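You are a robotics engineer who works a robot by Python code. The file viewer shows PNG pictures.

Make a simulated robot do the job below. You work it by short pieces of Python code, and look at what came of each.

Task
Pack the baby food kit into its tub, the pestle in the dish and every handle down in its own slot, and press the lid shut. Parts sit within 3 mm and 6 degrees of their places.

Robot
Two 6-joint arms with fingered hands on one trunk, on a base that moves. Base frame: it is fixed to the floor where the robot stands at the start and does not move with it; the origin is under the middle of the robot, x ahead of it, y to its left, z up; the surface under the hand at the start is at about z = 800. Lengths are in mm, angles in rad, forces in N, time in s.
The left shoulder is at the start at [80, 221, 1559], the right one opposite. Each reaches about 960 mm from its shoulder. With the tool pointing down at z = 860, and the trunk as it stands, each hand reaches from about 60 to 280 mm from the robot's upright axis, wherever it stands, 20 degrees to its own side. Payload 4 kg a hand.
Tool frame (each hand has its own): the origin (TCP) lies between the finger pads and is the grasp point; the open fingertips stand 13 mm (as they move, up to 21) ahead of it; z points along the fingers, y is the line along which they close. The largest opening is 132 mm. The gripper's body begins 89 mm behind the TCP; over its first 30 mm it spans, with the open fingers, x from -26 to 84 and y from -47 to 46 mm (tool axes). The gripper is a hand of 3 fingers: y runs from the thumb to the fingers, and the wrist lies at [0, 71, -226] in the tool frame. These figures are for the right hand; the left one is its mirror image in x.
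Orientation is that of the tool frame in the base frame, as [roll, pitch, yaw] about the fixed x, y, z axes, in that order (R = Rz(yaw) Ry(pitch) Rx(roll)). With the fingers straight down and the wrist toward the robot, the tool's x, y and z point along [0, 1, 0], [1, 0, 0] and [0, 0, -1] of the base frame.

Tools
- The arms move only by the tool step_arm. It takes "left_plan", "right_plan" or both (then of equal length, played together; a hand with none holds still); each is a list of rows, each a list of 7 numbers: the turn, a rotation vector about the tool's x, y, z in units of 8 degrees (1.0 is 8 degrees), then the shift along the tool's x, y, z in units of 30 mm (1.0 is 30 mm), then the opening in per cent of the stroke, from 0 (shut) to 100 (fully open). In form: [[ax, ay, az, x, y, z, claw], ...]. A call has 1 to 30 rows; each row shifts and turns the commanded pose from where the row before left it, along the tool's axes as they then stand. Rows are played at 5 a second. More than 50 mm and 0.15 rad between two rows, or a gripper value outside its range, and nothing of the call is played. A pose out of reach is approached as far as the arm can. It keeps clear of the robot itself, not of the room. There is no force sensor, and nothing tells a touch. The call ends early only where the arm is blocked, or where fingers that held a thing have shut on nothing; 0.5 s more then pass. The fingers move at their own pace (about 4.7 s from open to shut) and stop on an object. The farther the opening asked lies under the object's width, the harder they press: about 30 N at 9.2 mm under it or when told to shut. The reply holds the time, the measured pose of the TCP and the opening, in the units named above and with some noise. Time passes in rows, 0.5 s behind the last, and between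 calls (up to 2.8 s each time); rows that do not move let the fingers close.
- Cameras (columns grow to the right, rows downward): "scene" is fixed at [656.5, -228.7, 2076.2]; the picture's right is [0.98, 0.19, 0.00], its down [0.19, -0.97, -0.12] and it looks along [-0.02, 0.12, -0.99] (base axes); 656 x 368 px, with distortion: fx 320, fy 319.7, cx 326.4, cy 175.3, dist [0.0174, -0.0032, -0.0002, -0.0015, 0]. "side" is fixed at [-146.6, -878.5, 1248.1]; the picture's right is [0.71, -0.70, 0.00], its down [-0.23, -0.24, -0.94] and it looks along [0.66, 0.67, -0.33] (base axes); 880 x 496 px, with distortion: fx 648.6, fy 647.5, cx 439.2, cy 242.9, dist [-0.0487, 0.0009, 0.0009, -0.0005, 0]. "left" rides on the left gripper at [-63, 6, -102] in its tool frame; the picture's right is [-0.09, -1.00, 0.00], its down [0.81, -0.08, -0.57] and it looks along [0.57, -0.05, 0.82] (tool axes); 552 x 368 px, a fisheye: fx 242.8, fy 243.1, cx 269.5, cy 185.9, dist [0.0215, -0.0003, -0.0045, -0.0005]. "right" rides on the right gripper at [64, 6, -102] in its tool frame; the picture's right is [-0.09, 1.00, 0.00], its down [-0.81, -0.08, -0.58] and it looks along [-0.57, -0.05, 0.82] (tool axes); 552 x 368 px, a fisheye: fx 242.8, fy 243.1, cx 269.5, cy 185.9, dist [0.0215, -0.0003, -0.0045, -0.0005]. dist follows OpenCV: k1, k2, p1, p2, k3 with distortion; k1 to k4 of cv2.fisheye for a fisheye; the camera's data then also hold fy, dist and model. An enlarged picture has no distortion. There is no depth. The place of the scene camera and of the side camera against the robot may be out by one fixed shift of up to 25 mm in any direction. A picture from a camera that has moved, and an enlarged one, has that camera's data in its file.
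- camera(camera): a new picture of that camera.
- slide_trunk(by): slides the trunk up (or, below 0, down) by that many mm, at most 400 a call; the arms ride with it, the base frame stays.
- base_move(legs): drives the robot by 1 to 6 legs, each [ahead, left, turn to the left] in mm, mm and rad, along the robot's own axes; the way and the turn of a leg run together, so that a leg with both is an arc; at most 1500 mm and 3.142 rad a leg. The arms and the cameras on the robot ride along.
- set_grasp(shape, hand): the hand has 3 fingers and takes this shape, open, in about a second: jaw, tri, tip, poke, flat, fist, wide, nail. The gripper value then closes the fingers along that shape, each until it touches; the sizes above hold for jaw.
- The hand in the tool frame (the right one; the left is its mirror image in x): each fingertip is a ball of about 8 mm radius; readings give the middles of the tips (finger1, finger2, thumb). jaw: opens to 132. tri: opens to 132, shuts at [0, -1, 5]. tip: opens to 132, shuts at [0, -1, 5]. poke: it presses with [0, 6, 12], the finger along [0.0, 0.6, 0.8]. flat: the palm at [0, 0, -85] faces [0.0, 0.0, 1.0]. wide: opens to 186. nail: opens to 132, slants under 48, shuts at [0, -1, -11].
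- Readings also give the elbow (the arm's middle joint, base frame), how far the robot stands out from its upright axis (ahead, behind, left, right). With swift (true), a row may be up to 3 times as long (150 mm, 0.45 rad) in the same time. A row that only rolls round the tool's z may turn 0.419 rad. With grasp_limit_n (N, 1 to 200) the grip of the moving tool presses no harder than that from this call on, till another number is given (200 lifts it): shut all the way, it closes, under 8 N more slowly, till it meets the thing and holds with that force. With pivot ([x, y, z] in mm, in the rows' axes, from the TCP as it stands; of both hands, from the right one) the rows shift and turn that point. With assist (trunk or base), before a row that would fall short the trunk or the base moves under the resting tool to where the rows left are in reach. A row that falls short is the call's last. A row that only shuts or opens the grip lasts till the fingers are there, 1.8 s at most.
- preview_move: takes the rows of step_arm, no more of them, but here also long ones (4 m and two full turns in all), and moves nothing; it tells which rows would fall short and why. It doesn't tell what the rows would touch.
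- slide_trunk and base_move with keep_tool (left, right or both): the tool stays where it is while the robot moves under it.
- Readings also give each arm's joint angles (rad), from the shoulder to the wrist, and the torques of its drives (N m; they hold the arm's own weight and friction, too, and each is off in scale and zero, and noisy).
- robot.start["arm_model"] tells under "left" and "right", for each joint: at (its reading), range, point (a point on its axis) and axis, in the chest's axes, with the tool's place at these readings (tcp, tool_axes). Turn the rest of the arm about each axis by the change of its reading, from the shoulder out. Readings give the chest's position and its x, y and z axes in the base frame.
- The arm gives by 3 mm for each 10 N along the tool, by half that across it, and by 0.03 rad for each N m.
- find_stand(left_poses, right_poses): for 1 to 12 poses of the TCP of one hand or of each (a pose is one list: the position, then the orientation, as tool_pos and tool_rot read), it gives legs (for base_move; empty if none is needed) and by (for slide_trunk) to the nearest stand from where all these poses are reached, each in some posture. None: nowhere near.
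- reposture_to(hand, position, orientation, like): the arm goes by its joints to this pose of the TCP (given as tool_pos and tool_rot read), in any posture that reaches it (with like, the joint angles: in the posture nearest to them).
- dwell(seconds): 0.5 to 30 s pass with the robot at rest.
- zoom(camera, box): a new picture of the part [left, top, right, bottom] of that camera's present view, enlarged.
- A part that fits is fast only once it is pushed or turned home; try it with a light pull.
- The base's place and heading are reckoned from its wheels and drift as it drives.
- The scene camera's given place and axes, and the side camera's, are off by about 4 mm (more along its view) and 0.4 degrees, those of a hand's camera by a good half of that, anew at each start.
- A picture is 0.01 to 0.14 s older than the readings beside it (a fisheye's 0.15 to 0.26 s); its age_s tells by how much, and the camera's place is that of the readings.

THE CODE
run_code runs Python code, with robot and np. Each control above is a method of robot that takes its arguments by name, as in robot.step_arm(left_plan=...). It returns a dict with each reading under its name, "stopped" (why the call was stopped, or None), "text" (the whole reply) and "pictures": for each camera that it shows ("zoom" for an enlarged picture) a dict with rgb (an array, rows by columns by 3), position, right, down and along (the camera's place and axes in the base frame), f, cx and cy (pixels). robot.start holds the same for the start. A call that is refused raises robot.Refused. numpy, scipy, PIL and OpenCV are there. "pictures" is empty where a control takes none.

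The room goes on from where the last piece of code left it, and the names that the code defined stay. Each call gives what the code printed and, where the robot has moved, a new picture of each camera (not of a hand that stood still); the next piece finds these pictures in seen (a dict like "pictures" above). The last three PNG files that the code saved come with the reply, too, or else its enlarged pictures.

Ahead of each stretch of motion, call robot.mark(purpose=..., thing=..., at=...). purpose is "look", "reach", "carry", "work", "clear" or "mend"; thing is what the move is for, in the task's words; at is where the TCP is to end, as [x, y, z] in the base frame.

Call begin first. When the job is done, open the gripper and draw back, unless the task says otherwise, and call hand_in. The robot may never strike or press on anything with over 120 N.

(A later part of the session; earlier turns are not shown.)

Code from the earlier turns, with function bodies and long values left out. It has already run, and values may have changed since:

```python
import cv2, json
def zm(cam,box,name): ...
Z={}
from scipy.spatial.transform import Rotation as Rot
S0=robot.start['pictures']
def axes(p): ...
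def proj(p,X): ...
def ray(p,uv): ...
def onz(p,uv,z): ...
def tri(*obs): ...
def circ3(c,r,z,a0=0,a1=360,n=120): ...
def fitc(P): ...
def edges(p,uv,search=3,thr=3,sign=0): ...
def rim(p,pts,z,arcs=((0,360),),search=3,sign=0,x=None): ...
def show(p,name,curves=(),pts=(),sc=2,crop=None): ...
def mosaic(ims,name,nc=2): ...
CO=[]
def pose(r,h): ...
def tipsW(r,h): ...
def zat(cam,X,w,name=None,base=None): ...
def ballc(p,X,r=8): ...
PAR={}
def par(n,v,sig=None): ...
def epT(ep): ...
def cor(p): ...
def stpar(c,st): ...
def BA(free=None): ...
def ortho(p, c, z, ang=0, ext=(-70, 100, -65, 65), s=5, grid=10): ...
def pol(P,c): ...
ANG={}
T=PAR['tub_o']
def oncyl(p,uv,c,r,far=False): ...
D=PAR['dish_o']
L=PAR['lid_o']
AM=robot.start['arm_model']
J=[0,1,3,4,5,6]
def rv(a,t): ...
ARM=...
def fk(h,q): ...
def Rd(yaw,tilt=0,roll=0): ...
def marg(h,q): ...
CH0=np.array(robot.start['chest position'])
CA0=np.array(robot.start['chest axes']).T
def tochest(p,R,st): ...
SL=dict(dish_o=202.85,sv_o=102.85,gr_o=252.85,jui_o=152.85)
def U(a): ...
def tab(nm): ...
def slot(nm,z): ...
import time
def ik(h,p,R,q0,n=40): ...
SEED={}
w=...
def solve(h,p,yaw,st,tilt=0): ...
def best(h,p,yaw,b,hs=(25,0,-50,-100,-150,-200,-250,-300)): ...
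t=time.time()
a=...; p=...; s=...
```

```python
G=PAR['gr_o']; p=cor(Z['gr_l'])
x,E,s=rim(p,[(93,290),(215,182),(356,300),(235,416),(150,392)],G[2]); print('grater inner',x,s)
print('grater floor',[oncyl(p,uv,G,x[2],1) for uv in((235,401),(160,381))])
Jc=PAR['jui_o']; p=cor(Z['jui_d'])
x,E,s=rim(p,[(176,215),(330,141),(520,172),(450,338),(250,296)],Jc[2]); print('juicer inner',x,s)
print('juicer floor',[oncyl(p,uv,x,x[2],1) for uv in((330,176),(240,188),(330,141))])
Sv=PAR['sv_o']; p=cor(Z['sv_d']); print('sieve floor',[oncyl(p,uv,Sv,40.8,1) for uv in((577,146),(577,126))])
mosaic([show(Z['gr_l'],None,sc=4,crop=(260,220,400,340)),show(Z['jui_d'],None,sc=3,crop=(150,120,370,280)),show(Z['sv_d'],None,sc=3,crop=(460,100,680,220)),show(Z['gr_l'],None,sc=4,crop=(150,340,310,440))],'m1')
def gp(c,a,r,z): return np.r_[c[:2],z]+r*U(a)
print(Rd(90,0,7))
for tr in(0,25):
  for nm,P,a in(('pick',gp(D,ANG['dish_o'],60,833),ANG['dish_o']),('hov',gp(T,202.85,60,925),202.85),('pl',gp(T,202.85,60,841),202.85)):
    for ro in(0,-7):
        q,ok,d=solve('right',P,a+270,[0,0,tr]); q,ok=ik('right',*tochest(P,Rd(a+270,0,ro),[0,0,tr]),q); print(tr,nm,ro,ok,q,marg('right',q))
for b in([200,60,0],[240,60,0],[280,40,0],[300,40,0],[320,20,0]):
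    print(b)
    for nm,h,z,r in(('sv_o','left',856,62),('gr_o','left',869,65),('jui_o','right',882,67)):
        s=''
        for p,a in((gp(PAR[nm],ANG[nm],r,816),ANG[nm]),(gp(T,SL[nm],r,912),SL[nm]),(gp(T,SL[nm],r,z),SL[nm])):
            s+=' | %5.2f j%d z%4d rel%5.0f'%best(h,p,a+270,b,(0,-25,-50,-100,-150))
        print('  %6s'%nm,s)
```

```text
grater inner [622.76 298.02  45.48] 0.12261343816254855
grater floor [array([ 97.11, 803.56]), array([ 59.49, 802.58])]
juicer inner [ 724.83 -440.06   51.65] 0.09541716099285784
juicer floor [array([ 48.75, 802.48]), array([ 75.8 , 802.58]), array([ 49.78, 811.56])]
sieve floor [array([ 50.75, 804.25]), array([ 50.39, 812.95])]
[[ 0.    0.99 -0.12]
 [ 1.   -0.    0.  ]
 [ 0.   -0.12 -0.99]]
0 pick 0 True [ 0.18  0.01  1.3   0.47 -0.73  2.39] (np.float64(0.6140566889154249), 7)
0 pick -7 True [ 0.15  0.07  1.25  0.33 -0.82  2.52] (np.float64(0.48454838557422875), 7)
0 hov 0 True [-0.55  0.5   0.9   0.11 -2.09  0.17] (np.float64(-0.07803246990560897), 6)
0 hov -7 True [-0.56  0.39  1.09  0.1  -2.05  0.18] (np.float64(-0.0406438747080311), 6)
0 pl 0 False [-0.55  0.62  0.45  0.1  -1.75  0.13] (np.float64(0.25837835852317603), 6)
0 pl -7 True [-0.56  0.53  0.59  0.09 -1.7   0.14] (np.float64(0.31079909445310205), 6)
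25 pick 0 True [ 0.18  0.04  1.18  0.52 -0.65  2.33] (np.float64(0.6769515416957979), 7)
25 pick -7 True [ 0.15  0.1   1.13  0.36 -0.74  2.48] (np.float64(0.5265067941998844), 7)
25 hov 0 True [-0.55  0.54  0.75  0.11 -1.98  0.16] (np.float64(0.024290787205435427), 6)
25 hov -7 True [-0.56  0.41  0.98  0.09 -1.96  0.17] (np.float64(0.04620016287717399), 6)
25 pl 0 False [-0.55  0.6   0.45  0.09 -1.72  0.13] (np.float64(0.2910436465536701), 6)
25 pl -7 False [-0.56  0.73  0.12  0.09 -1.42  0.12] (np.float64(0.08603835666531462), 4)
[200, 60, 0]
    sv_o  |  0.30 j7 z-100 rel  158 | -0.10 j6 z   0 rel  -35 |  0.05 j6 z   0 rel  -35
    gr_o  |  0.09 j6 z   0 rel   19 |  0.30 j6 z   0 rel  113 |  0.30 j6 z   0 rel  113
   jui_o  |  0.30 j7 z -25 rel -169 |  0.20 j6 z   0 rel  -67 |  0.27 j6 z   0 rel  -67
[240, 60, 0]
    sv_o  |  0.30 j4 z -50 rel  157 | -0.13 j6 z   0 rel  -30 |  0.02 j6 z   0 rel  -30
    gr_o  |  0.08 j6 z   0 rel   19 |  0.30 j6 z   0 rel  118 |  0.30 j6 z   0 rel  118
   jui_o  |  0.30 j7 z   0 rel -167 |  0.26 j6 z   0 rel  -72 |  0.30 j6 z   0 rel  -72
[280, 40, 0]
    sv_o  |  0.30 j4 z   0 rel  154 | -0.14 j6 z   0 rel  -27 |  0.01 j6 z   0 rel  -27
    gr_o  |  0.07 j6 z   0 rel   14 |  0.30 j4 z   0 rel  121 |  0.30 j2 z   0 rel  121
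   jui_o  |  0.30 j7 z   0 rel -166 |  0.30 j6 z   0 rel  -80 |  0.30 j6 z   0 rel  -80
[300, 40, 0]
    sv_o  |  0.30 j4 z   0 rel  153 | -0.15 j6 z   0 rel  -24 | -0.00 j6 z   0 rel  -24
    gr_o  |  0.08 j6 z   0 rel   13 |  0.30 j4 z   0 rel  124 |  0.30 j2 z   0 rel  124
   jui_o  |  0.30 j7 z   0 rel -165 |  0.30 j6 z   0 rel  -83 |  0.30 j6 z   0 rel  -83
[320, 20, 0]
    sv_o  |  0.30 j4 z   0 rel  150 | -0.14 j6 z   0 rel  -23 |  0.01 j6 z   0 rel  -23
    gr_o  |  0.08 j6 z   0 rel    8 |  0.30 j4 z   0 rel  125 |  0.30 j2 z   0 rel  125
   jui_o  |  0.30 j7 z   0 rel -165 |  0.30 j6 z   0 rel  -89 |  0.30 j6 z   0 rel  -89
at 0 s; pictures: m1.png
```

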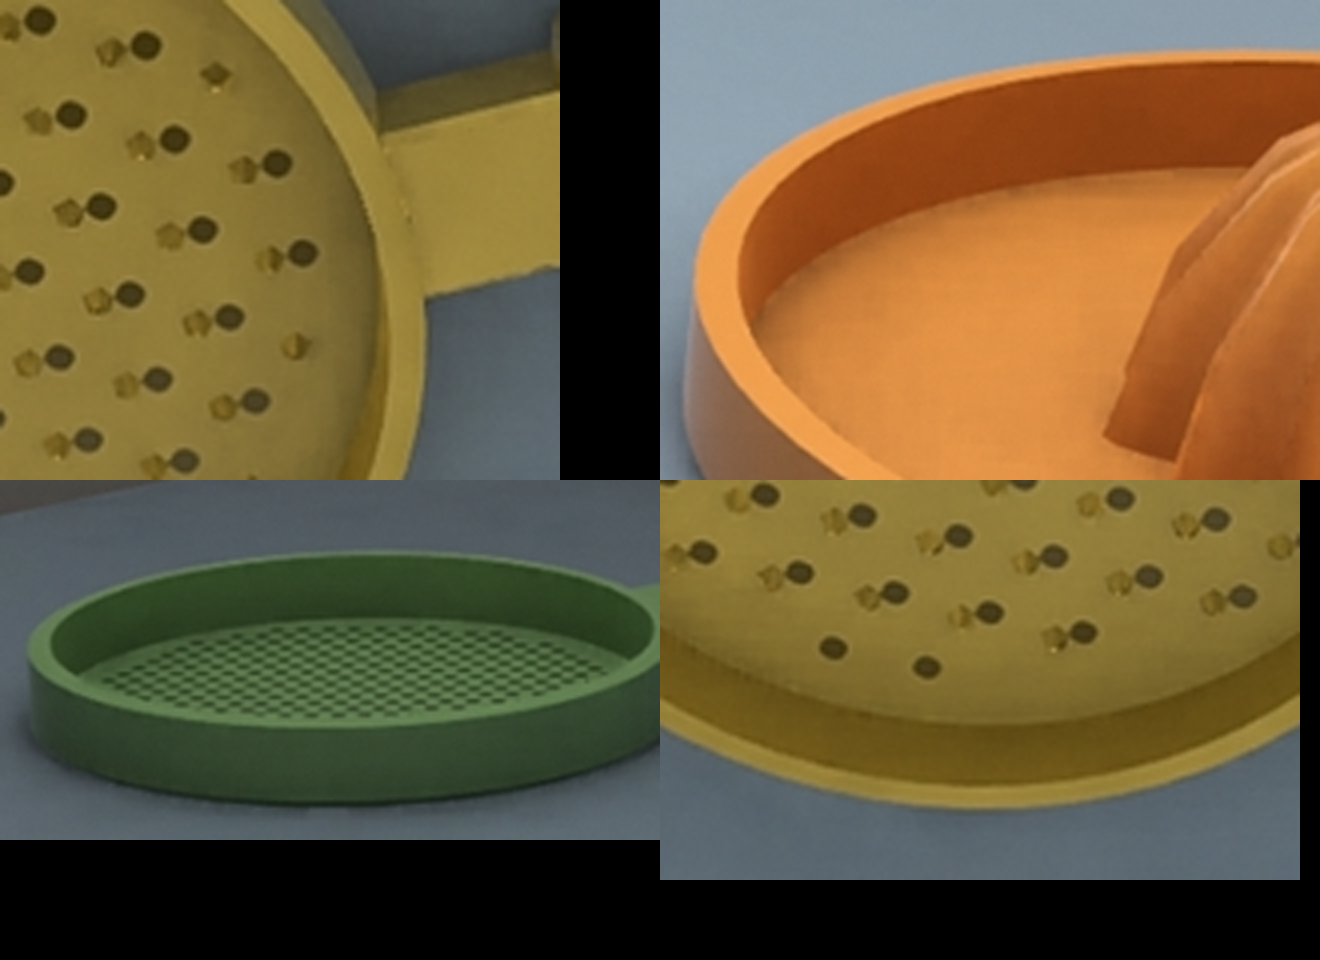

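```python
def sol(h,P,yaw,st,roll=0):
    q,ok,d=solve(h,P,yaw,st); q,ok=ik(h,*tochest(P,Rd(yaw,0,roll),st),q,40); return q,ok,d
for tr in(0,-20):
  for nm,P,a in(('pick',gp(D,ANG['dish_o'],60,833),ANG['dish_o']),('up',gp(D,ANG['dish_o'],60,870),ANG['dish_o']),('pest',gp(D,0,0,820),ANG['dish_o']),('hov',gp(T,202.85,60,925),202.85),('pl',gp(T,202.85,60,841),202.85)):
        q,ok,d=sol('right',P,a+90,[0,0,tr],7 if nm!='pest' else 0); print(tr,nm,ok,q,np.round(marg('right',q),2))
POS=[]
for nm,h,z,r in(('sv_o','left',856,62),('gr_o','left',869,65),('jui_o','right',882,67)):
    POS+=[(h,gp(PAR[nm],ANG[nm],r,816),ANG[nm]+270),(h,gp(T,SL[nm],r,912),SL[nm]+270)]
res=[]
for bx in range(240,381,20):
  for by in range(-220,61,20):
    for hd in(-.3,-.15,0,.15):
      for tr in(25,0,-25,-50):
        m=9
        for h,P,y in POS:
            q,ok,d=sol(h,P,y,[bx,by,tr,hd],-2); m=min(m,marg(h,q)[0] if ok else -9)
            if m<0.0: break
        if m>0: res.append((round(m,2),bx,by,hd,tr))
res.sort(reverse=True); print(len(res)); print(np.array(res[:40]))
```

```text
0 pick False [ 0.03  0.74  0.1  -0.24 -1.63 -0.25] [0.06 4.  ]
0 up True [ 0.03  0.5   0.69 -0.27 -1.97 -0.34] [0.04 6.  ]
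0 pest True [ 0.09  0.25  0.95 -0.27 -1.85 -0.39] [0.16 6.  ]
0 hov True [-0.62 -0.    1.56 -0.23 -0.76 -2.82] [0.18 7.  ]
0 pl True [-0.62  0.06  1.24 -0.33 -0.51 -2.7 ] [0.3 7. ]
-20 pick True [ 0.03  0.56  0.52 -0.26 -1.87 -0.31] [0.14 6.  ]
-20 up True [ 0.03  0.46  0.82 -0.28 -2.06 -0.37] [-0.05  6.  ]
-20 pest True [ 0.09  0.22  1.06 -0.27 -1.92 -0.41] [0.09 6.  ]
-20 hov True [-0.62 -0.01  1.62 -0.22 -0.82 -2.84] [0.16 7.  ]
-20 pl True [-0.62  0.04  1.32 -0.3  -0.57 -2.74] [0.26 7.  ]
202
[[   0.22  380.   -180.     -0.15    0.  ]
 [   0.22  360.   -140.     -0.3    25.  ]
 [   0.22  340.   -160.     -0.3     0.  ]
 [   0.21  380.   -160.     -0.15    0.  ]
 [   0.2   380.   -160.     -0.3    25.  ]
 [   0.2   360.   -160.     -0.15    0.  ]
 [   0.2   360.   -160.     -0.3     0.  ]
 [   0.2   340.   -140.     -0.3     0.  ]
 [   0.19  380.   -140.     -0.3    25.  ]
 [   0.18  360.   -140.     -0.3     0.  ]
 [   0.17  380.   -180.     -0.15  -25.  ]
 [   0.16  380.   -140.     -0.3     0.  ]
 [   0.16  380.   -160.     -0.15  -25.  ]
 [   0.16  360.   -140.     -0.3   -25.  ]
 [   0.16  340.   -160.     -0.3   -25.  ]
 [   0.15  380.   -160.     -0.3     0.  ]
 [   0.15  340.   -120.     -0.3    25.  ]
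 [   0.15  340.   -140.     -0.15    0.  ]
 [   0.15  340.   -140.     -0.3   -25.  ]
 [   0.14  380.   -140.     -0.3   -25.  ]
 [   0.14  360.   -160.     -0.3   -25.  ]
 [   0.14  360.   -180.     -0.15  -25.  ]
 [   0.14  320.   -120.     -0.3     0.  ]
 [   0.13  380.    -80.      0.15   25.  ]
 [   0.13  380.   -140.     -0.15   25.  ]
 [   0.13  380.   -200.      0.    -25.  ]
 [   0.13  360.   -140.     -0.15    0.  ]
 [   0.13  360.   -160.     -0.15  -25.  ]
 [   0.13  320.   -160.     -0.3   -25.  ]
 [   0.12  380.   -140.     -0.3   -50.  ]
 [   0.12  380.   -160.      0.      0.  ]
 [   0.12  380.   -180.      0.    -25.  ]
 [   0.12  360.   -120.     -0.3    25.  ]
 [   0.12  340.   -120.     -0.3     0.  ]
 [   0.12  340.   -180.     -0.15  -25.  ]
 [   0.12  320.   -140.     -0.3   -25.  ]
 [   0.11  360.   -140.     -0.3   -50.  ]
 [   0.11  360.   -180.     -0.3     0.  ]
 [   0.11  340.   -160.     -0.15  -25.  ]
 [   0.11  320.   -120.     -0.3   -25.  ]]
at 0 s; pictures: none, as the robot has not moved
```

```python
def mg(h,P,y,st,roll):
    q,ok,d=sol(h,P,y,st,roll)
    if not ok: return -9,0,d,0
    w=fk(h,q)[2][4]; rr=np.hypot(w[0]-75,w[1]-ARM[h]['pt'][1][1]); m,j=marg(h,q)
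    if (q[2]-0.25)<m: m,j=q[2]-0.25,4
    if (rr-70)/300<m: m,j=(rr-70)/300,0
    return m,j,d,rr
def bm(h,P,y,b,roll,hs):
    return max([(min(o[0],.3),-abs(z))+o[1:]+(z,) for z in hs for o in [mg(h,P,y,[b[0],b[1],z,b[2]],roll)]])
PE=np.array([442.7,-383.8,815])
def evalb(b,v=False,near=(25,0)):
    out={}
    far=(0,-50,-100,-150,-200)
    for i,(h,P,y) in enumerate(POS):
        out[i]=bm(h,P,y,b,-2,far if i in(0,4) else near)
        if out[i][0]<0.05 and not v: return -1,0
    m=min(o[0] for o in out.values()); ms=[]
    for off,ro,py in((270,-7,6),(90,7,186)):
        o=[bm('right',PE,py,b,0,near),bm('right',gp(D,0,0,850),ANG['dish_o']+off,b,0,near),bm('right',gp(D,ANG['dish_o'],60,850),ANG['dish_o']+off,b,ro,near),bm('right',gp(T,202.85,60,925),202.85+off,b,ro,near),bm('right',gp(T,202.85,60,841),202.85+off,b,ro,near)]
        out['d%d'%off]=o; ms.append((min(k[0] for k in o),off))
    if v:
        for k in out: print(k,np.array(out[k]))
    return min(m,max(ms)[0]),max(ms)[1]
t=time.time(); res=[]
for bx in range(180,381,40):
  for by in range(-240,81,40):
    for hd in(-.15,0,.15):
        m,off=evalb([bx,by,hd])
        if m>0: res.append((round(m,2),bx,by,hd,off))
res.sort(reverse=True); print(time.time()-t); print(np.array(res[:30]))
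```

```text
7.505086898803711
[[   0.2   260.   -200.     -0.15  270.  ]
 [   0.15  260.   -200.      0.    270.  ]
 [   0.14  260.   -160.     -0.15  270.  ]
 [   0.12  380.   -240.      0.     90.  ]
 [   0.12  220.   -160.      0.    270.  ]
 [   0.1   340.   -240.      0.15   90.  ]
 [   0.08  340.   -200.      0.15   90.  ]
 [   0.08  260.   -200.      0.15  270.  ]
 [   0.07  380.   -240.     -0.15   90.  ]
 [   0.07  340.   -240.      0.     90.  ]
 [   0.07  300.   -160.     -0.15  270.  ]
 [   0.05  260.   -120.     -0.15  270.  ]
 [   0.05  260.   -160.      0.    270.  ]
 [   0.05  180.   -160.     -0.15  270.  ]
 [   0.04  380.   -240.      0.15   90.  ]
 [   0.04  340.   -200.      0.     90.  ]
 [   0.04  340.   -240.     -0.15   90.  ]
 [   0.04  300.   -240.      0.15   90.  ]
 [   0.04  220.   -160.     -0.15  270.  ]
 [   0.03  300.   -200.      0.    270.  ]
 [   0.03  220.    -80.     -0.15  270.  ]
 [   0.03  180.    -80.     -0.15  270.  ]
 [   0.02  300.   -160.      0.    270.  ]
 [   0.02  300.   -200.      0.15   90.  ]
 [   0.02  300.   -240.      0.     90.  ]
 [   0.02  180.    -80.      0.    270.  ]
 [   0.01  340.   -200.     -0.15   90.  ]
 [   0.01  300.    -40.      0.15   90.  ]
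 [   0.01  300.   -240.     -0.15   90.  ]
 [   0.    220.      0.      0.15   90.  ]]
at 0 s; pictures: none, as the robot has not moved
```

```python
for b in([260,-200,-.15],[250,-190,0]): print(b,evalb(b,True))
def p6(P,R): return list(np.round(np.r_[P,Rot.from_matrix(R).as_euler('xyz')],4))
lp=[p6(P,Rd(y,0,-2)) for h,P,y in POS if h=='left']; rp=[p6(P,Rd(y,0,-2)) for h,P,y in POS if h=='right']
print(robot.find_stand(left_poses=lp,right_poses=rp)['text'])
def rows_from(p,R,way):
    out=[]
    for P,Q,g in way:
        out.append(list(map(float,np.r_[np.degrees(Rot.from_matrix(R.T@Q).as_rotvec())/8,R.T@(np.array(P)-p)/30,g]))); p,R=np.array(P,float),Q
    return out
p,R=pose(robot.start,'right')
way=[(PE+[0,0,40],Rd(6),40),(PE,Rd(6),40),(gp(D,0,0,860),Rd(-72),40),(gp(D,17.8,60,833),Rd(-72,0,-7),40),(gp(T,202.85,60,925)+[0,-150,0],Rd(20,0,-7),40),(gp(T,202.85,60,925),Rd(112.85,0,-7),40),(gp(T,202.85,60,841),Rd(112.85,0,-7),40)]
r=robot.preview_move(right_plan=rows_from(p,R,way)); print(r['text'])
for k in('sill_s','base_s','leg_d'): Z[k]['st']=0;Z[k]['ep']=0
print('sill',tri((cor(Z['sill_s']),(453,77)),(cor(Z['wall_d']),(312,140))))
print('corner',tri((cor(Z['sill_s']),(610,108)),(cor(Z['wall_d']),(458,100))),onz(cor(Z['sill_s']),(556,183),800))
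print('base',onz(cor(Z['base_s']),[(322,214),(303,290),(413,250),(250,280),(350,183),(320,330)],250))
print('column', onz(cor(Z['base_s']),[(147,86),(103,218)],1000),onz(cor(Z['base_s']),[(147,86),(103,218)],1100))
```

```text
0 [   0.3  -150.      4.    129.04  601.43 -150.  ]
1 [  0.3    0.     0.   -91.82 170.64   0.  ]
2 [  0.25 -25.     6.   -26.72 382.6   25.  ]
3 [  0.24 -25.     6.    53.56 169.43  25.  ]
4 [  0.3    0.     7.   159.54 421.89   0.  ]
5 [  0.3    0.     1.   -91.65 539.53   0.  ]
d270 [[  0.26 -25.     0.   -74.36 147.23  25.  ]
 [  0.25 -25.     0.   138.54 145.74  25.  ]
 [  0.3    0.     7.   150.3  219.58   0.  ]
 [  0.22 -25.     6.   -41.3  526.63  25.  ]
 [  0.2    0.     4.   -41.28 526.5    0.  ]]
d90 [[  0.3    0.     0.    54.18 174.72   0.  ]
 [  0.07 -25.     6.   -20.99 268.59  25.  ]
 [ -0.03 -25.     6.   -17.21 351.16  25.  ]
 [  0.3    0.     1.   126.69 435.33   0.  ]
 [  0.3    0.     1.   126.73 435.24   0.  ]]
[260, -200, -0.15] (np.float64(0.19746287106260113), 270)
0 [   0.3  -200.      4.    133.22  621.77 -200.  ]
1 [  0.3    0.     6.   -82.34 206.68   0.  ]
2 [  0.24 -25.     6.   -19.92 394.73  25.  ]
3 [  0.3 -25.    6.   63.7 205.7  25. ]
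4 [  0.3    0.     7.   162.44 399.12   0.  ]
5 [  0.3    0.     6.   -93.13 512.19   0.  ]
d270 [[  0.2  -25.     0.   -64.09 129.    25.  ]
 [  0.16 -25.     0.   133.34 117.42  25.  ]
 [  0.3    0.     0.   148.72 189.02   0.  ]
 [  0.18 -25.     6.   -42.73 499.45  25.  ]
 [  0.3    0.     6.   -42.71 499.5    0.  ]]
d90 [[  0.25 -25.     0.    53.61 144.14  25.  ]
 [  0.09 -25.     6.   -20.96 237.89  25.  ]
 [ -0.04 -25.     6.   -16.79 320.64  25.  ]
 [  0.3    0.     1.   124.2  412.25   0.  ]
 [  0.3    0.     1.   124.24 412.19   0.  ]]
[250, -190, 0] (np.float64(0.15806853529490417), 270)
legs: None
by: None
right hand would fall short: row 1, 6 (row 1: joint 5 at its end (1 is at the shoulder); short by 172.0 mm and 0.873 rad; another posture of the arm reaches the last pose; with assist the robot looks for a place from which the rows are in reach)
right fingertips at the last pose, as now bent (base frame): [[541.0, 76.0, 847.0], [550.0, 54.0, 847.0], [409.0, 8.0, 830.0]]
sill (array([ 771.31,  495.95, 1023.31]), [28.8, 28.8])
corner (array([ 960.06,  449.35, 1069.86]), [10.23, 10.23]) [[990.57 492.27 800.  ]]
base [[ -56.92  128.04  250.  ]
 [ -58.79 -129.74  250.  ]
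 [ 263.3    67.92  250.  ]
 [-235.65 -131.06  250.  ]
 [   9.83  248.55  250.  ]
 [  25.5  -245.38  250.  ]]
column [[-169.78  172.2  1000.  ]
 [-181.31 -106.06 1000.  ]] [[ -93.42  135.61 1100.  ]
 [-103.88 -116.99 1100.  ]]
at 0 s; pictures: scene, side
```

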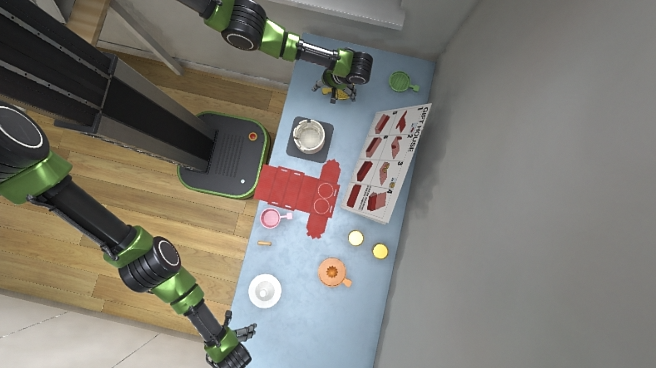

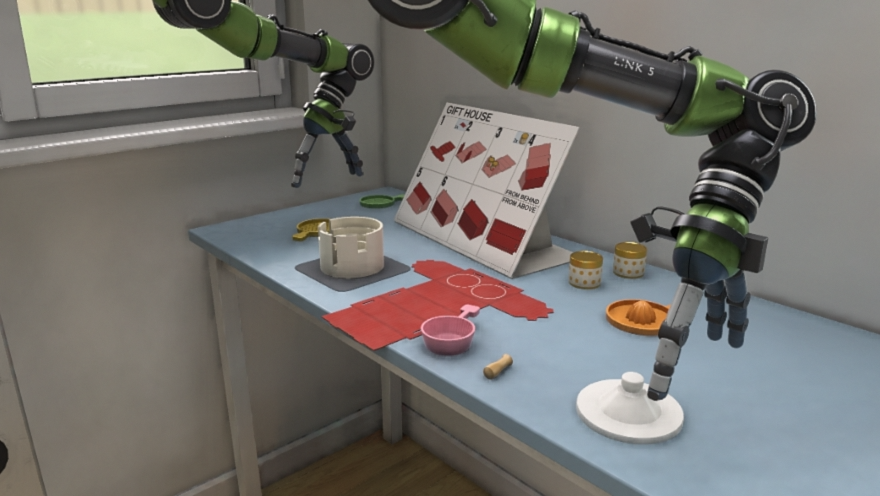

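```python
from scipy.interpolate import PchipInterpolator
def Rw(w): return Rd(w[3],w[4],w[5])
def w_of(p,R,yaw_near,g):
    M=R@np.diag([1.,-1,-1]); a=Rot.from_matrix(M).as_euler('ZYX',degrees=True)
    y=a[0]+360*np.round((yaw_near-a[0])/360); w=np.r_[p,y,-a[1],a[2],g]
    assert np.allclose(Rw(w),R,atol=1e-6); return w
def path(W,n=None,vmax=38,amax=7.8,ease=2):
    W=np.array(W,float)
    seg=np.maximum(np.linalg.norm(np.diff(W[:,:3],axis=0),axis=1)/vmax,np.linalg.norm(np.diff(W[:,3:6],axis=0),axis=1)/amax); seg=np.maximum(seg,0.3)
    s=np.r_[0,np.cumsum(seg)]; f=PchipInterpolator(s,W); ss=np.linspace(0,s[-1],600); F=f(ss)
    Rs=Rot.from_matrix([Rw(w) for w in F]); da=np.degrees((Rs[:-1].inv()*Rs[1:]).magnitude())
    c=np.r_[0,np.cumsum(np.maximum(np.maximum(np.linalg.norm(np.diff(F[:,:3],axis=0),axis=1)/vmax,da/amax),1e-6))]
    prof=lambda n:np.minimum(1,np.minimum(np.arange(1,n+1),np.arange(n,0,-1))/(ease+1.))
    if n is None:
        n=1
        while prof(n).sum()<c[-1]: n+=1
    u=np.cumsum(prof(n))/prof(n).sum()*c[-1]
    return f(np.interp(u,c,ss))
def chk(h,P,st,q=None,v=True):
    if q is None:
        q,ok,d=solve(h,P[0][:3],P[0][3],st)
    worst=(9,); Q=[]
    for i,w in enumerate(P):
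        q,ok=ik(h,*tochest(w[:3],Rw(w),st),q,60); m,j=marg(h,q); Q.append(q)
        if not ok: m=-9
        if m<worst[0]: worst=(round(m,2),j,i)
    Q=np.array(Q)
    if v: print(h,'rows',len(P),'worst',worst,'end',np.round(marg(h,q),2),'min j4',Q[:,2].min().round(2),'max step',np.abs(np.diff(Q,axis=0)).max(0) if len(Q)>1 else '')
    return Q
print('j6 margin at d=0, trunk +25; rows: tcp z, cols: wrist distance')
for ro in(0,-10):
  for z in(830,850,870,900,930):
    print(ro,z,[round(sol('left',[80+r-71,221,z],90,[0,0,25,0],ro)[0][4]+2.007,2) for r in(150,200,250,300,350,400,450,480,500,520)])
for b in([215,-160,0],[215,-175,0],[215,-190,0],[200,-175,0]):
    st=[b[0],b[1],25,0]; print(b)
    for nm,h,P,y,ro in(('pestle','right',PE,186,0),('in dish','right',gp(D,0,0,822),288,0),('dish','right',gp(D,17.8,60,833),288,-7),('hov','right',gp(T,202.85,60,925),113,-7),('pl','right',gp(T,202.85,60,841),113,-7),
       ('jui','right',POS[4][1],POS[4][2],-2),('jpl','right',gp(T,152.85,67,882),63,-2),('svh','left',POS[1][1],POS[1][2],-2),('gr','left',POS[2][1],POS[2][2],-2),('grh','left',POS[3][1],POS[3][2],-2)):
        print('  ',nm,np.array(mg(h,P,y,st,ro)),np.array(mg(h,P,y,[b[0],b[1],10,0],ro)))
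    print('   sieve',[(z,round(mg('left',POS[0][1],POS[0][2],[b[0],b[1],z,0],-2)[0],2)) for z in(-200,-230,-260,-290)])
```

```text
j6 margin at d=0, trunk +25; rows: tcp z, cols: wrist distance
0 830 [np.float64(0.18), np.float64(0.13), np.float64(0.1), np.float64(0.08), np.float64(0.09), np.float64(0.12), np.float64(0.2), np.float64(0.31), np.float64(0.52), np.float64(0.31)]
0 850 [np.float64(0.12), np.float64(0.07), np.float64(0.04), np.float64(0.02), np.float64(0.02), np.float64(0.05), np.float64(0.11), np.float64(0.18), np.float64(0.26), np.float64(0.47)]
0 870 [np.float64(0.07), np.float64(0.02), np.float64(-0.02), np.float64(-0.04), np.float64(-0.04), np.float64(-0.02), np.float64(0.03), np.float64(0.08), np.float64(0.14), np.float64(0.22)]
0 900 [np.float64(-0.01), np.float64(-0.07), np.float64(-0.11), np.float64(-0.13), np.float64(-0.13), np.float64(-0.12), np.float64(-0.08), np.float64(-0.03), np.float64(0.0), np.float64(0.05)]
0 930 [np.float64(-0.09), np.float64(-0.15), np.float64(-0.19), np.float64(-0.22), np.float64(-0.22), np.float64(-0.21), np.float64(-0.17), np.float64(-0.14), np.float64(-0.11), np.float64(-0.07)]
-10 830 [np.float64(0.38), np.float64(0.32), np.float64(0.27), np.float64(0.24), np.float64(0.23), np.float64(0.24), np.float64(0.27), np.float64(0.32), np.float64(4.35), np.float64(0.42)]
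-10 850 [np.float64(0.33), np.float64(0.26), np.float64(0.21), np.float64(0.18), np.float64(0.17), np.float64(0.17), np.float64(0.2), np.float64(0.23), np.float64(0.27), np.float64(4.3)]
-10 870 [np.float64(0.28), np.float64(0.21), np.float64(0.16), np.float64(0.12), np.float64(0.11), np.float64(0.11), np.float64(0.13), np.float64(0.16), np.float64(0.19), np.float64(0.22)]
-10 900 [np.float64(0.2), np.float64(0.13), np.float64(0.08), np.float64(0.04), np.float64(0.02), np.float64(0.02), np.float64(0.04), np.float64(0.06), np.float64(0.08), np.float64(0.11)]
-10 930 [np.float64(0.13), np.float64(0.05), np.float64(-0.01), np.float64(-0.05), np.float64(-0.07), np.float64(-0.07), np.float64(-0.06), np.float64(-0.04), np.float64(-0.02), np.float64(0.01)]
[215, -160, 0]
   pestle [  0.29   0.    70.59 156.67] [  0.29   0.    70.57 156.64]
   in dish [  0.15   0.   156.69 114.5 ] [  0.15   0.   156.67 114.47]
   dish [  0.23   7.   164.73 198.34] [  0.21   7.   164.72 198.31]
   hov [  0.12   6.   -37.61 486.96] [  0.08   6.   -37.62 486.96]
   pl [ -9.     0.   -37.58   0.  ] [  0.38   6.   -37.58 487.02]
   jui [  0.36   7.   166.1  437.31] [  0.31   7.   166.1  437.26]
   jpl [  0.56   4.   -87.89 500.44] [  0.64   6.   -87.9  500.44]
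   svh [  0.39   6.   -74.49 240.02] [  0.36   6.   -74.49 239.98]
   gr [  0.23   6.   -13.54 403.1 ] [  0.17   6.   -13.54 403.08]
   grh [  0.36   6.    72.08 239.18] [  0.33   6.    72.07 239.13]
   sieve [(-200, np.float64(0.33)), (-230, np.float64(0.49)), (-260, np.float64(0.6)), (-290, np.float64(0.64))]
[215, -175, 0]
   pestle [  0.31   0.    65.84 163.65] [  0.31   0.    65.83 163.62]
   in dish [  0.18   0.   151.5  124.9 ] [  0.18   0.   151.48 124.88]
   dish [  0.32   7.   160.73 206.49] [  0.3    7.   160.71 206.46]
   hov [  0.15   6.   -38.42 500.31] [  0.1    6.   -38.42 500.32]
   pl [  0.23   4.   -38.39 500.29] [ -9.     0.   -38.39   0.  ]
   jui [  0.42   7.   164.11 435.45] [  0.37   7.   164.11 435.4 ]
   jpl [  0.46   4.   -88.7  513.71] [  0.56   4.   -88.71 513.71]
   svh [  0.43   6.   -78.04 240.29] [  0.39   6.   -78.04 240.25]
   gr [  0.24   6.   -15.2  412.04] [  0.18   6.   -15.21 412.01]
   grh [  0.33   6.    68.53 239.36] [  0.29   6.    68.52 239.31]
   sieve [(-200, np.float64(0.2)), (-230, np.float64(0.41)), (-260, np.float64(0.54)), (-290, np.float64(0.63))]
[215, -190, 0]
   pestle [  0.34   0.    61.51 171.65] [  0.34   0.    61.49 171.62]
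   in dish [  0.22   0.   147.15 136.16] [  0.22   0.   147.13 136.15]
   dish [  0.4    7.   157.11 215.38] [  0.38   7.   157.09 215.36]
   hov [  0.18   6.   -39.19 513.74] [  0.13   6.   -39.19 513.76]
   pl [ -9.     0.   -39.16   0.  ] [  0.25   4.   -39.16 513.74]
   jui [  0.48   7.   162.1  434.11] [  0.42   7.   162.1  434.06]
   jpl [  0.33   4.   -89.48 527.07] [  0.46   4.   -89.48 527.07]
   svh [  0.46   6.   -81.58 241.5 ] [  0.43   6.   -81.59 241.45]
   gr [  0.26   6.   -16.8  421.31] [  0.2    6.   -16.81 421.29]
   grh [  0.29   6.    65.01 240.47] [  0.25   6.    65.01 240.43]
   sieve [(-200, -9), (-230, np.float64(0.31)), (-260, np.float64(0.46)), (-290, np.float64(0.57))]
[200, -175, 0]
   pestle [  0.36   0.    68.28 176.79] [  0.36   0.    68.27 176.76]
   in dish [  0.22   0.   156.11 135.67] [  0.22   0.   156.1  135.65]
   dish [  0.26   7.   163.44 218.99] [  0.24   7.   163.43 218.96]
   hov [  0.15   6.   -36.99 507.18] [  0.1   6.  -37.  507.2]
   pl [  0.1    4.   -36.96 507.22] [  0.33   4.   -36.97 507.26]
   jui [  0.43   4.   163.91 450.37] [  0.39   7.   163.91 450.32]
   jpl [  0.4    4.   -87.25 520.78] [  0.51   4.   -87.26 520.77]
   svh [  0.42   6.   -77.99 255.28] [  0.38   6.   -77.99 255.23]
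   gr [  0.26   6.   -14.   424.05] [  0.19   6.   -14.01 424.03]
   grh [  0.32   6.    68.78 254.34] [  0.28   6.    68.77 254.3 ]
   sieve [(-200, -9), (-230, np.float64(0.22)), (-260, np.float64(0.4)), (-290, np.float64(0.52))]
at 0 s; pictures: none, as the robot has not moved
```

```python
LAST=robot.start; STN={'left':0,'right':0}; EP=0
CMD={h:w_of(*pose(LAST,h),90,100) for h in('left','right')}
print(CMD)
def stand():
    b=LAST['robot x, y, heading']; c=np.array(LAST['chest position']); hd=b[2]+0.002
    return np.r_[c-Rot.from_euler('z',hd).as_matrix()@CH0,hd]
def mkrows(h,P):
    c=CMD[h]; return rows_from(c[:3],Rw(c),[(w[:3],Rw(w),float(np.clip(w[6],0,100))) for w in P])
def rep(r,hs=('left','right')):
    global LAST
    LAST=r
    print('t',r['time_s'],'stopped',r['stopped'],'base',r['robot x, y, heading'],'chest',r['chest position'])
    extra=[l for l in r['text'].split('\n') if not l.startswith(('time_s','left_','right_','trunk tr','robot x','stands out','chest '))]
    if extra: print('  >>',extra)
    for h in hs:
        m=w_of(*pose(r,h),CMD[h][3],r[h+'_gripper_width'])
        print(h,'meas',m,'err',(m-CMD[h])[:6],'\n   tips',r[h+'_fingertips'],'q',r[h+'_joint angles'],'\n   tq',r[h+'_joint torques'])
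def qnow(h): return np.array(LAST[h+'_joint angles'])[J]
def go(left=None,right=None,**kw):
    a={}; hs=[]
    for h,P in(('left',left),('right',right)):
        if P is not None: a[h+'_plan']=mkrows(h,P); hs.append(h)
    r=robot.step_arm(**a,**kw)
    for h,P in(('left',left),('right',right)):
        STN[h]+=1
        if P is not None: CMD[h]=np.array(P[-1],float)
    rep(r,hs); return r
def prev(left=None,right=None):
    a={}
    for h,P in(('left',left),('right',right)):
        if P is not None: a[h+'_plan']=mkrows(h,P[:30]); chk(h,P,stand(),qnow(h))
    print(robot.preview_move(**a)['text'])
PR=path([CMD['right'],[425,-520,935,140,0,0,60],[442.7,-383.8,850,186,0,0,28]],n=24)
PL=path([CMD['left'],[660,325,915,257,0,0,48]],n=24)
prev(PL,PR)
```

```text
Traceback (most recent call last):
  File "code20", line 3, in <module>
    CMD={h:w_of(*pose(LAST,h),90,100) for h in('left','right')}
           ~~~~^^^^^^^^^^^^^^^^^^^^^^
  File "code19", line 7, in w_of
    assert np.allclose(Rw(w),R,atol=1e-6); return w
           ~~~~~~~~~~~^^^^^^^^^^^^^^^^^^^
AssertionError
at 0 s; pictures: none, as the robot has not moved
```

```python
def w_of(p,R,yaw_near,g):
    M=R@np.diag([1.,-1,-1]); a=Rot.from_matrix(M).as_euler('ZXY',degrees=True)
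    y=a[0]+360*np.round((yaw_near-a[0])/360); w=np.r_[p,y,-a[2],a[1],g]
    assert np.allclose(Rw(w),R,atol=1e-6); return w
LAST=robot.start; STN={'left':0,'right':0}; EP=0
CMD={h:w_of(*pose(LAST,h),90,100) for h in('left','right')}
print(CMD)
def stand():
    b=LAST['robot x, y, heading']; c=np.array(LAST['chest position']); hd=b[2]+0.002
    return np.r_[c-Rot.from_euler('z',hd).as_matrix()@CH0,hd]
def mkrows(h,P):
    c=CMD[h]; return rows_from(c[:3],Rw(c),[(w[:3],Rw(w),float(np.clip(w[6],0,100))) for w in P])
def rep(r,hs=('left','right')):
    global LAST
    LAST=r
    print('t',r['time_s'],'stopped',r['stopped'],'base',r['robot x, y, heading'],'chest',r['chest position'])
    extra=[l for l in r['text'].split('\n') if not l.startswith(('time_s','left_','right_','trunk tr','robot x','stands out','chest '))]
    if extra: print('  >>',extra)
    for h in hs:
        m=w_of(*pose(r,h),CMD[h][3],r[h+'_gripper_width'])
        print(h,'meas',m,'err',(m-CMD[h])[:6],'\n   tips',r[h+'_fingertips'],'q',r[h+'_joint angles'],'\n   tq',r[h+'_joint torques'])
def qnow(h): return np.array(LAST[h+'_joint angles'])[J]
def go(left=None,right=None,**kw):
    a={}; hs=[]
    for h,P in(('left',left),('right',right)):
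        if P is not None: a[h+'_plan']=mkrows(h,P); hs.append(h)
    r=robot.step_arm(**a,**kw)
    for h,P in(('left',left),('right',right)):
        STN[h]+=1
        if P is not None: CMD[h]=np.array(P[-1],float)
    rep(r,hs); return r
def prev(left=None,right=None):
    a={}
    for h,P in(('left',left),('right',right)):
        if P is not None: a[h+'_plan']=mkrows(h,P[:30]); chk(h,P,stand(),qnow(h))
    print(robot.preview_move(**a)['text'])
PR=path([CMD['right'],[425,-520,905,145,0,0,50],[442.7,-383.8,840,186,0,0,28]],n=20)
PL=path([CMD['left'],[660,325,900,257,0,0,48]],n=25)
PR=np.vstack([PR]+[PR[-1:]]*5)
PR=path([CMD['right'],[425,-520,905,145,0,0,50],[442.7,-383.8,840,186,0,0,28]],n=25)
prev(PL,PR)
```

```text
{'left': array([600.  , 219.3 , 942.6 ,  90.01,   0.11,   0.15, 100.  ]), 'right': array([ 416.2 , -654.5 ,  941.4 ,   90.07,   -0.  ,   -0.03,  100.  ])}
left rows 25 worst (np.float64(0.02), 6, 0) end [0.55 7.  ] min j4 0.46 max step [0.02 0.02 0.04 0.07 0.08 0.15]
right rows 25 worst (np.float64(0.22), 6, 2) end [0.85 6.  ] min j4 0.58 max step [0.04 0.05 0.09 0.03 0.04 0.07]
every row is in reach
left fingertips at the last pose, as now bent (base frame): [[590.0, 355.0, 897.0], [584.0, 332.0, 897.0], [732.0, 310.0, 898.0]]
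right fingertips at the last pose, as now bent (base frame): [[422.0, -310.0, 837.0], [446.0, -308.0, 837.0], [449.0, -457.0, 838.0]]
at 0 s; pictures: scene, side
```

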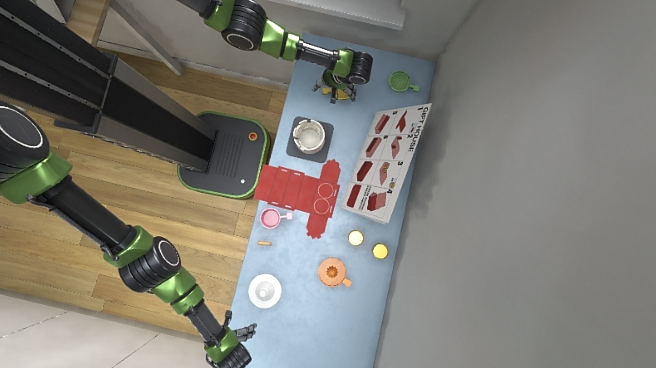

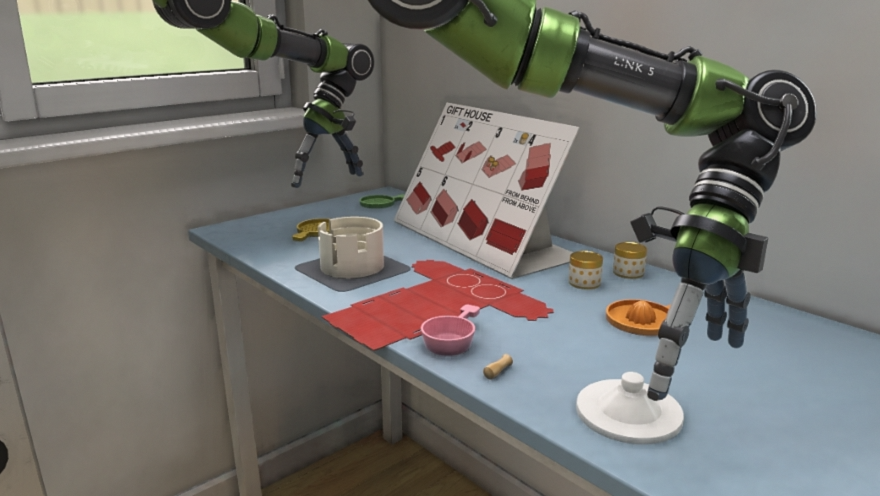

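```python
PR=path([CMD['right'],[425,-520,910,145,0,0,55],[442.7,-383.8,858,186,0,0,26]],n=25)
robot.mark(purpose='reach',thing='pestle',at=[442.7,-383.8,858])
r=go(PL,PR)
```

```text
t 6.2 stopped None base [0.8, -1.5, -0.002] chest [3.3, -0.2, 1558.2]
  >> ["left joints allow a turn about the tool's z of: [0.873, -0.349]", "right joints allow a turn about the tool's z of: [5.061, -0.873]"]
left meas [659.   326.4  900.9  256.7    0.34   0.15  63.  ] err [-1.    1.4   0.9  -0.3   0.34  0.15] 
   tips [[-11.9, 38.9, 4.7], [11.7, 38.3, 4.7], [-0.2, -40.7, 4.4]] q [0.237, 0.442, 0.0, 0.923, 0.442, -0.768, 2.447] 
   tq [-0.26, 17.9, 0.11, 7.01, 0.02, 0.35, 0.24]
right meas [ 442.   -383.4   860.6   186.05   -0.      0.03   32.8 ] err [-0.7   0.4   2.6   0.05 -0.    0.03] 
   tips [[12.2, 25.4, 5.3], [-11.3, 24.7, 5.2], [0.2, -25.4, 4.3]] q [0.257, -0.012, 0.0, 1.407, -0.702, -1.203, -1.735] 
   tq [0.02, 8.18, 2.19, 6.59, -0.3, 0.29, 0.18]
at 6 s; pictures: scene, right, left, side
```

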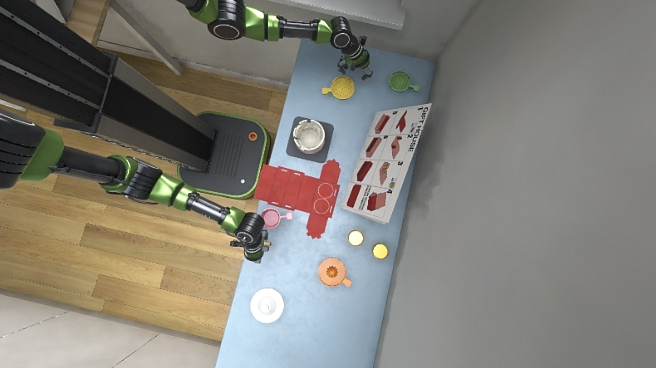

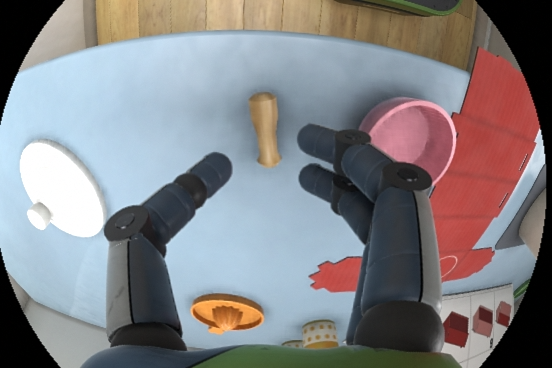

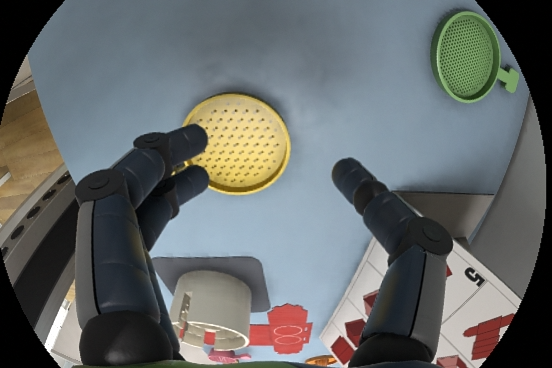

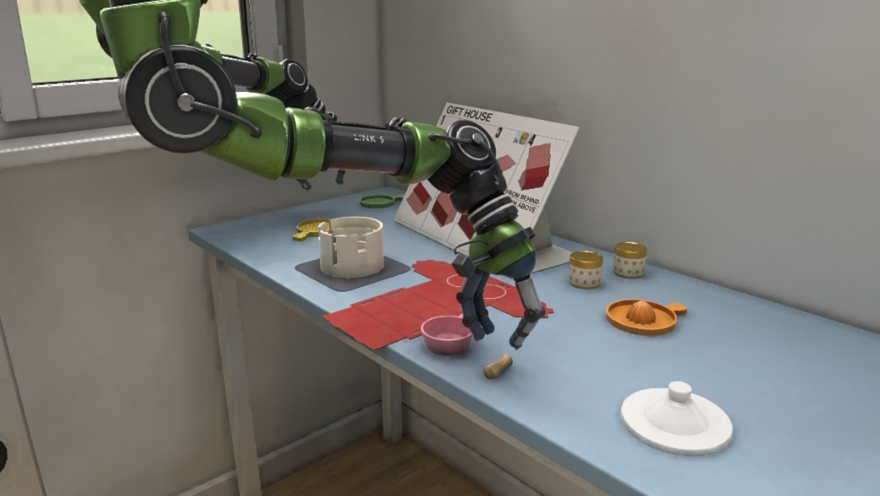

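```python
def snap(cam,X,w,name=None):
    b=S0[cam] if cam in('scene','side') else robot.camera(camera=cam)['pictures'][cam]
    b=dict(b); b.update(cam=cam,st=STN.get(cam,0),ep=EP)
    p=zat(cam,X,w,name,cor(b)); p.update(st=STN.get(cam,0),ep=EP)
    return p
Z['lid2_s']=zm('scene',[237,278,297,334],'lid2_s'); Z['lid2_s'].update(cam='scene',st=0,ep=0)
c=onz(cor(S0['scene']),(267,305.5),808.3)[0]
x,E,s=rim(cor(Z['lid2_s']),None,808.3,search=8,x=[c[0],c[1],37.5]); print('lid now',x,s)
par('lid2',[x[0],x[1],808.3,37.5]); CO.append(('lid2','lid2_s',E))
ims=[]
def obs(nm,cam,w,key,search=3,add=True,arcs=((0,360),),sign=0):
    c=PAR[nm]; p=snap(cam,c[:3],w,key)
    x,E,s=rim(cor(p),None,c[2],arcs=arcs,search=search,x=[c[0],c[1],c[3]],sign=sign); print(nm,key,'diff',x-c[[0,1,3]],len(E),round(s,2))
    if add:
        CO.append((nm,key,E))
        if cam in STN: stpar(cam,STN[cam])
    im=show(cor(p),None,[circ3(c,c[3],c[2])],pts=[np.zeros((1,2)),E],sc=1); k=440/im.shape[1]
    ims.append(cv2.resize(im,None,fx=k,fy=k,interpolation=cv2.INTER_AREA)); return x
for nm in('tub_o','sv_o','gr_o','jui_o'): obs(nm,'scene',104,nm+'_s1',add=nm=='gr_o')
obs('lid2','side',147,'lid2_d1',arcs=((120,320),))
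obs('gr_o','left',130,'gr_l1',8); obs('sv_o','left',110,'sv_l1',6)
obs('dish_o','right',120,'dish_r1',8); obs('jui_o','right',92,'jui_r1',6)
mosaic(ims,'m1',3)
```

```text
lid now [ 502.87 -609.2    37.48] 0.05083285054870828
tub_o tub_o_s1 diff [ 0.05 -0.08 -0.  ] 156 0.06
sv_o sv_o_s1 diff [0.11 0.07 0.03] 174 0.08
gr_o gr_o_s1 diff [0.46 0.33 0.29] 172 0.06
jui_o jui_o_s1 diff [-0.11 -0.19  0.14] 171 0.07
lid2 lid2_d1 diff [-0.05 -0.06 -0.02] 94 0.06
gr_o gr_l1 diff [-0.4   1.55 -0.22] 53 0.13
sv_o sv_l1 diff [-1.29  4.06 -0.88] 102 0.17
dish_o dish_r1 diff [ 0.74 -0.22 -0.01] 44 0.13
jui_o jui_r1 diff [-4.75  1.36 -0.25] 138 0.08
at 6 s; pictures: lid2_s.png, m1.png
```

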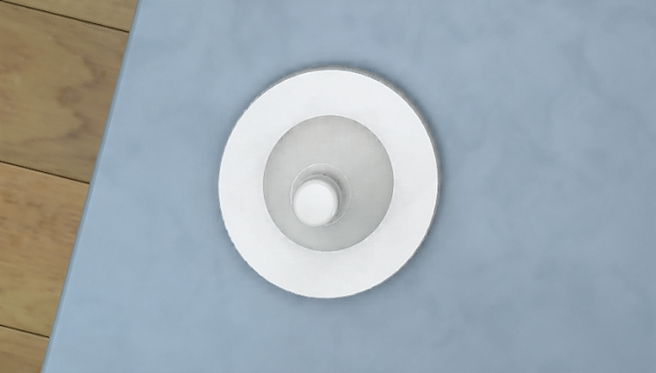

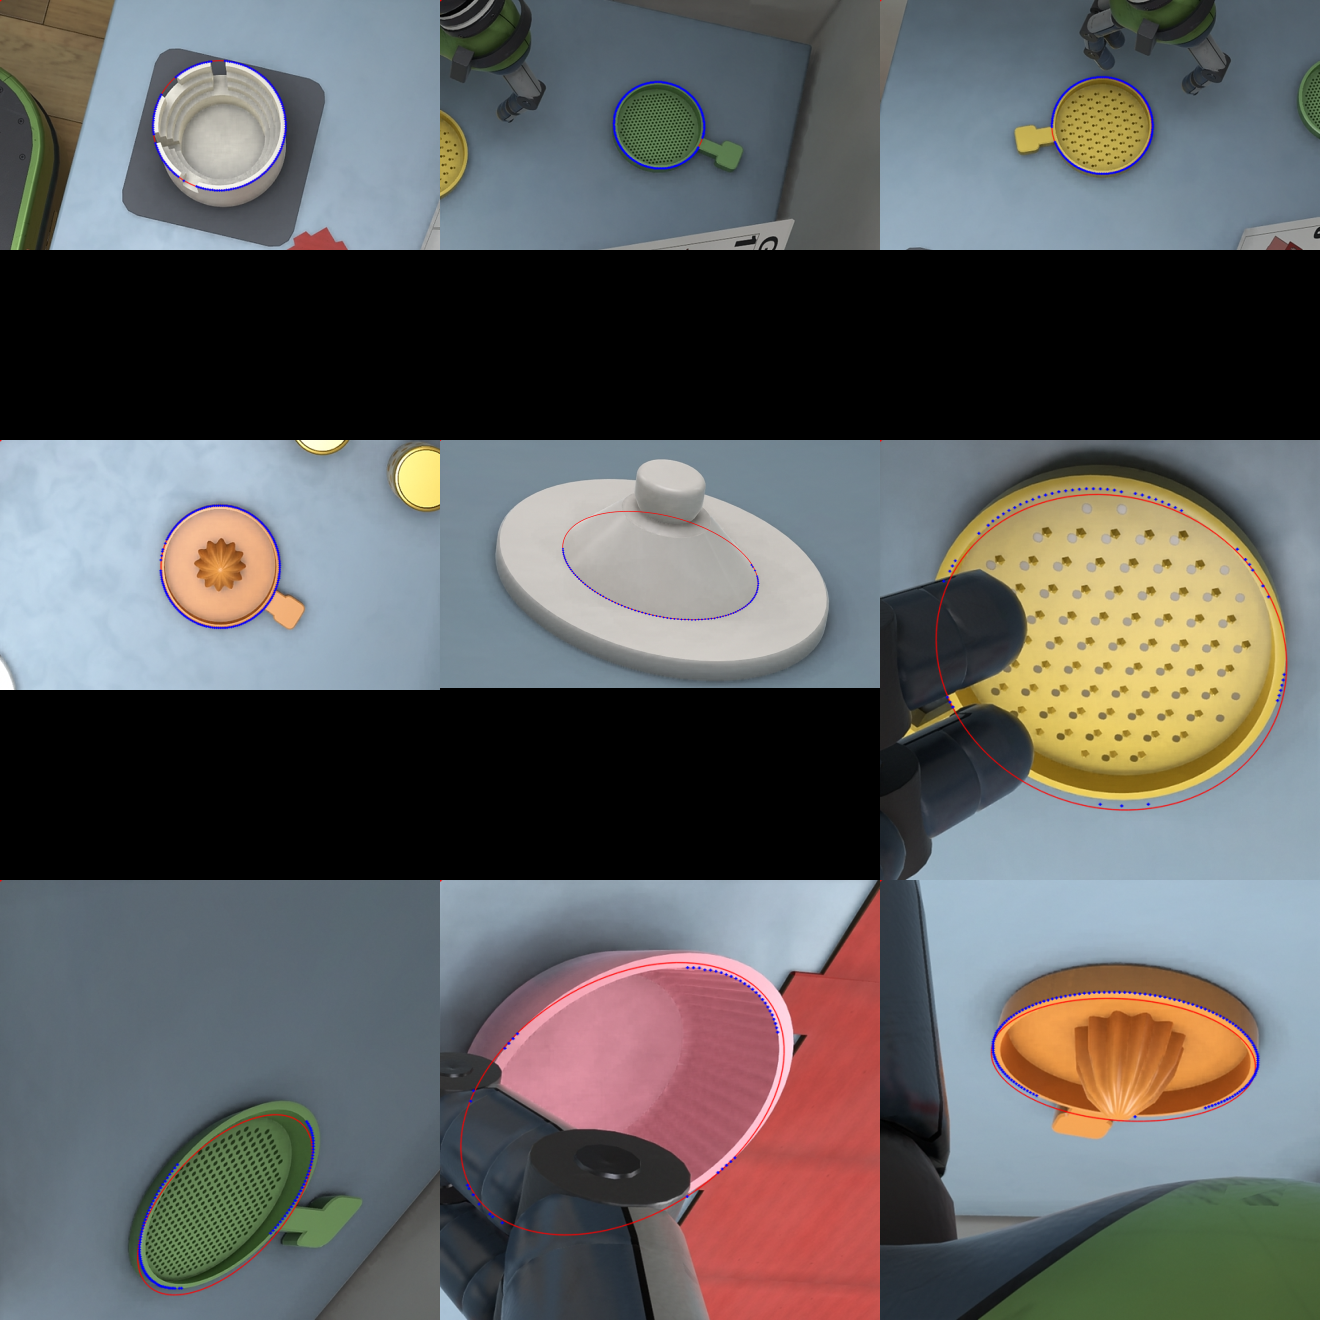

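```python
CO[:]=[c for c in CO if c[1] not in('gr_l1','sv_l1','dish_r1','jui_r1')]
p=cor(snap('side',PAR['jui_o'][:3]+[15,-10,0],147,'jui_d1'))
show(p,'m1',sc=2,crop=(130,120,750,370))
p=cor(Z['gr_l1']); show(p,'m2',sc=2)
p=cor(Z['jui_r1']); show(p,'m3',sc=3,crop=(120,90,500,340))
```

```text
at 6 s; pictures: m1.png, m2.png, m3.png
```

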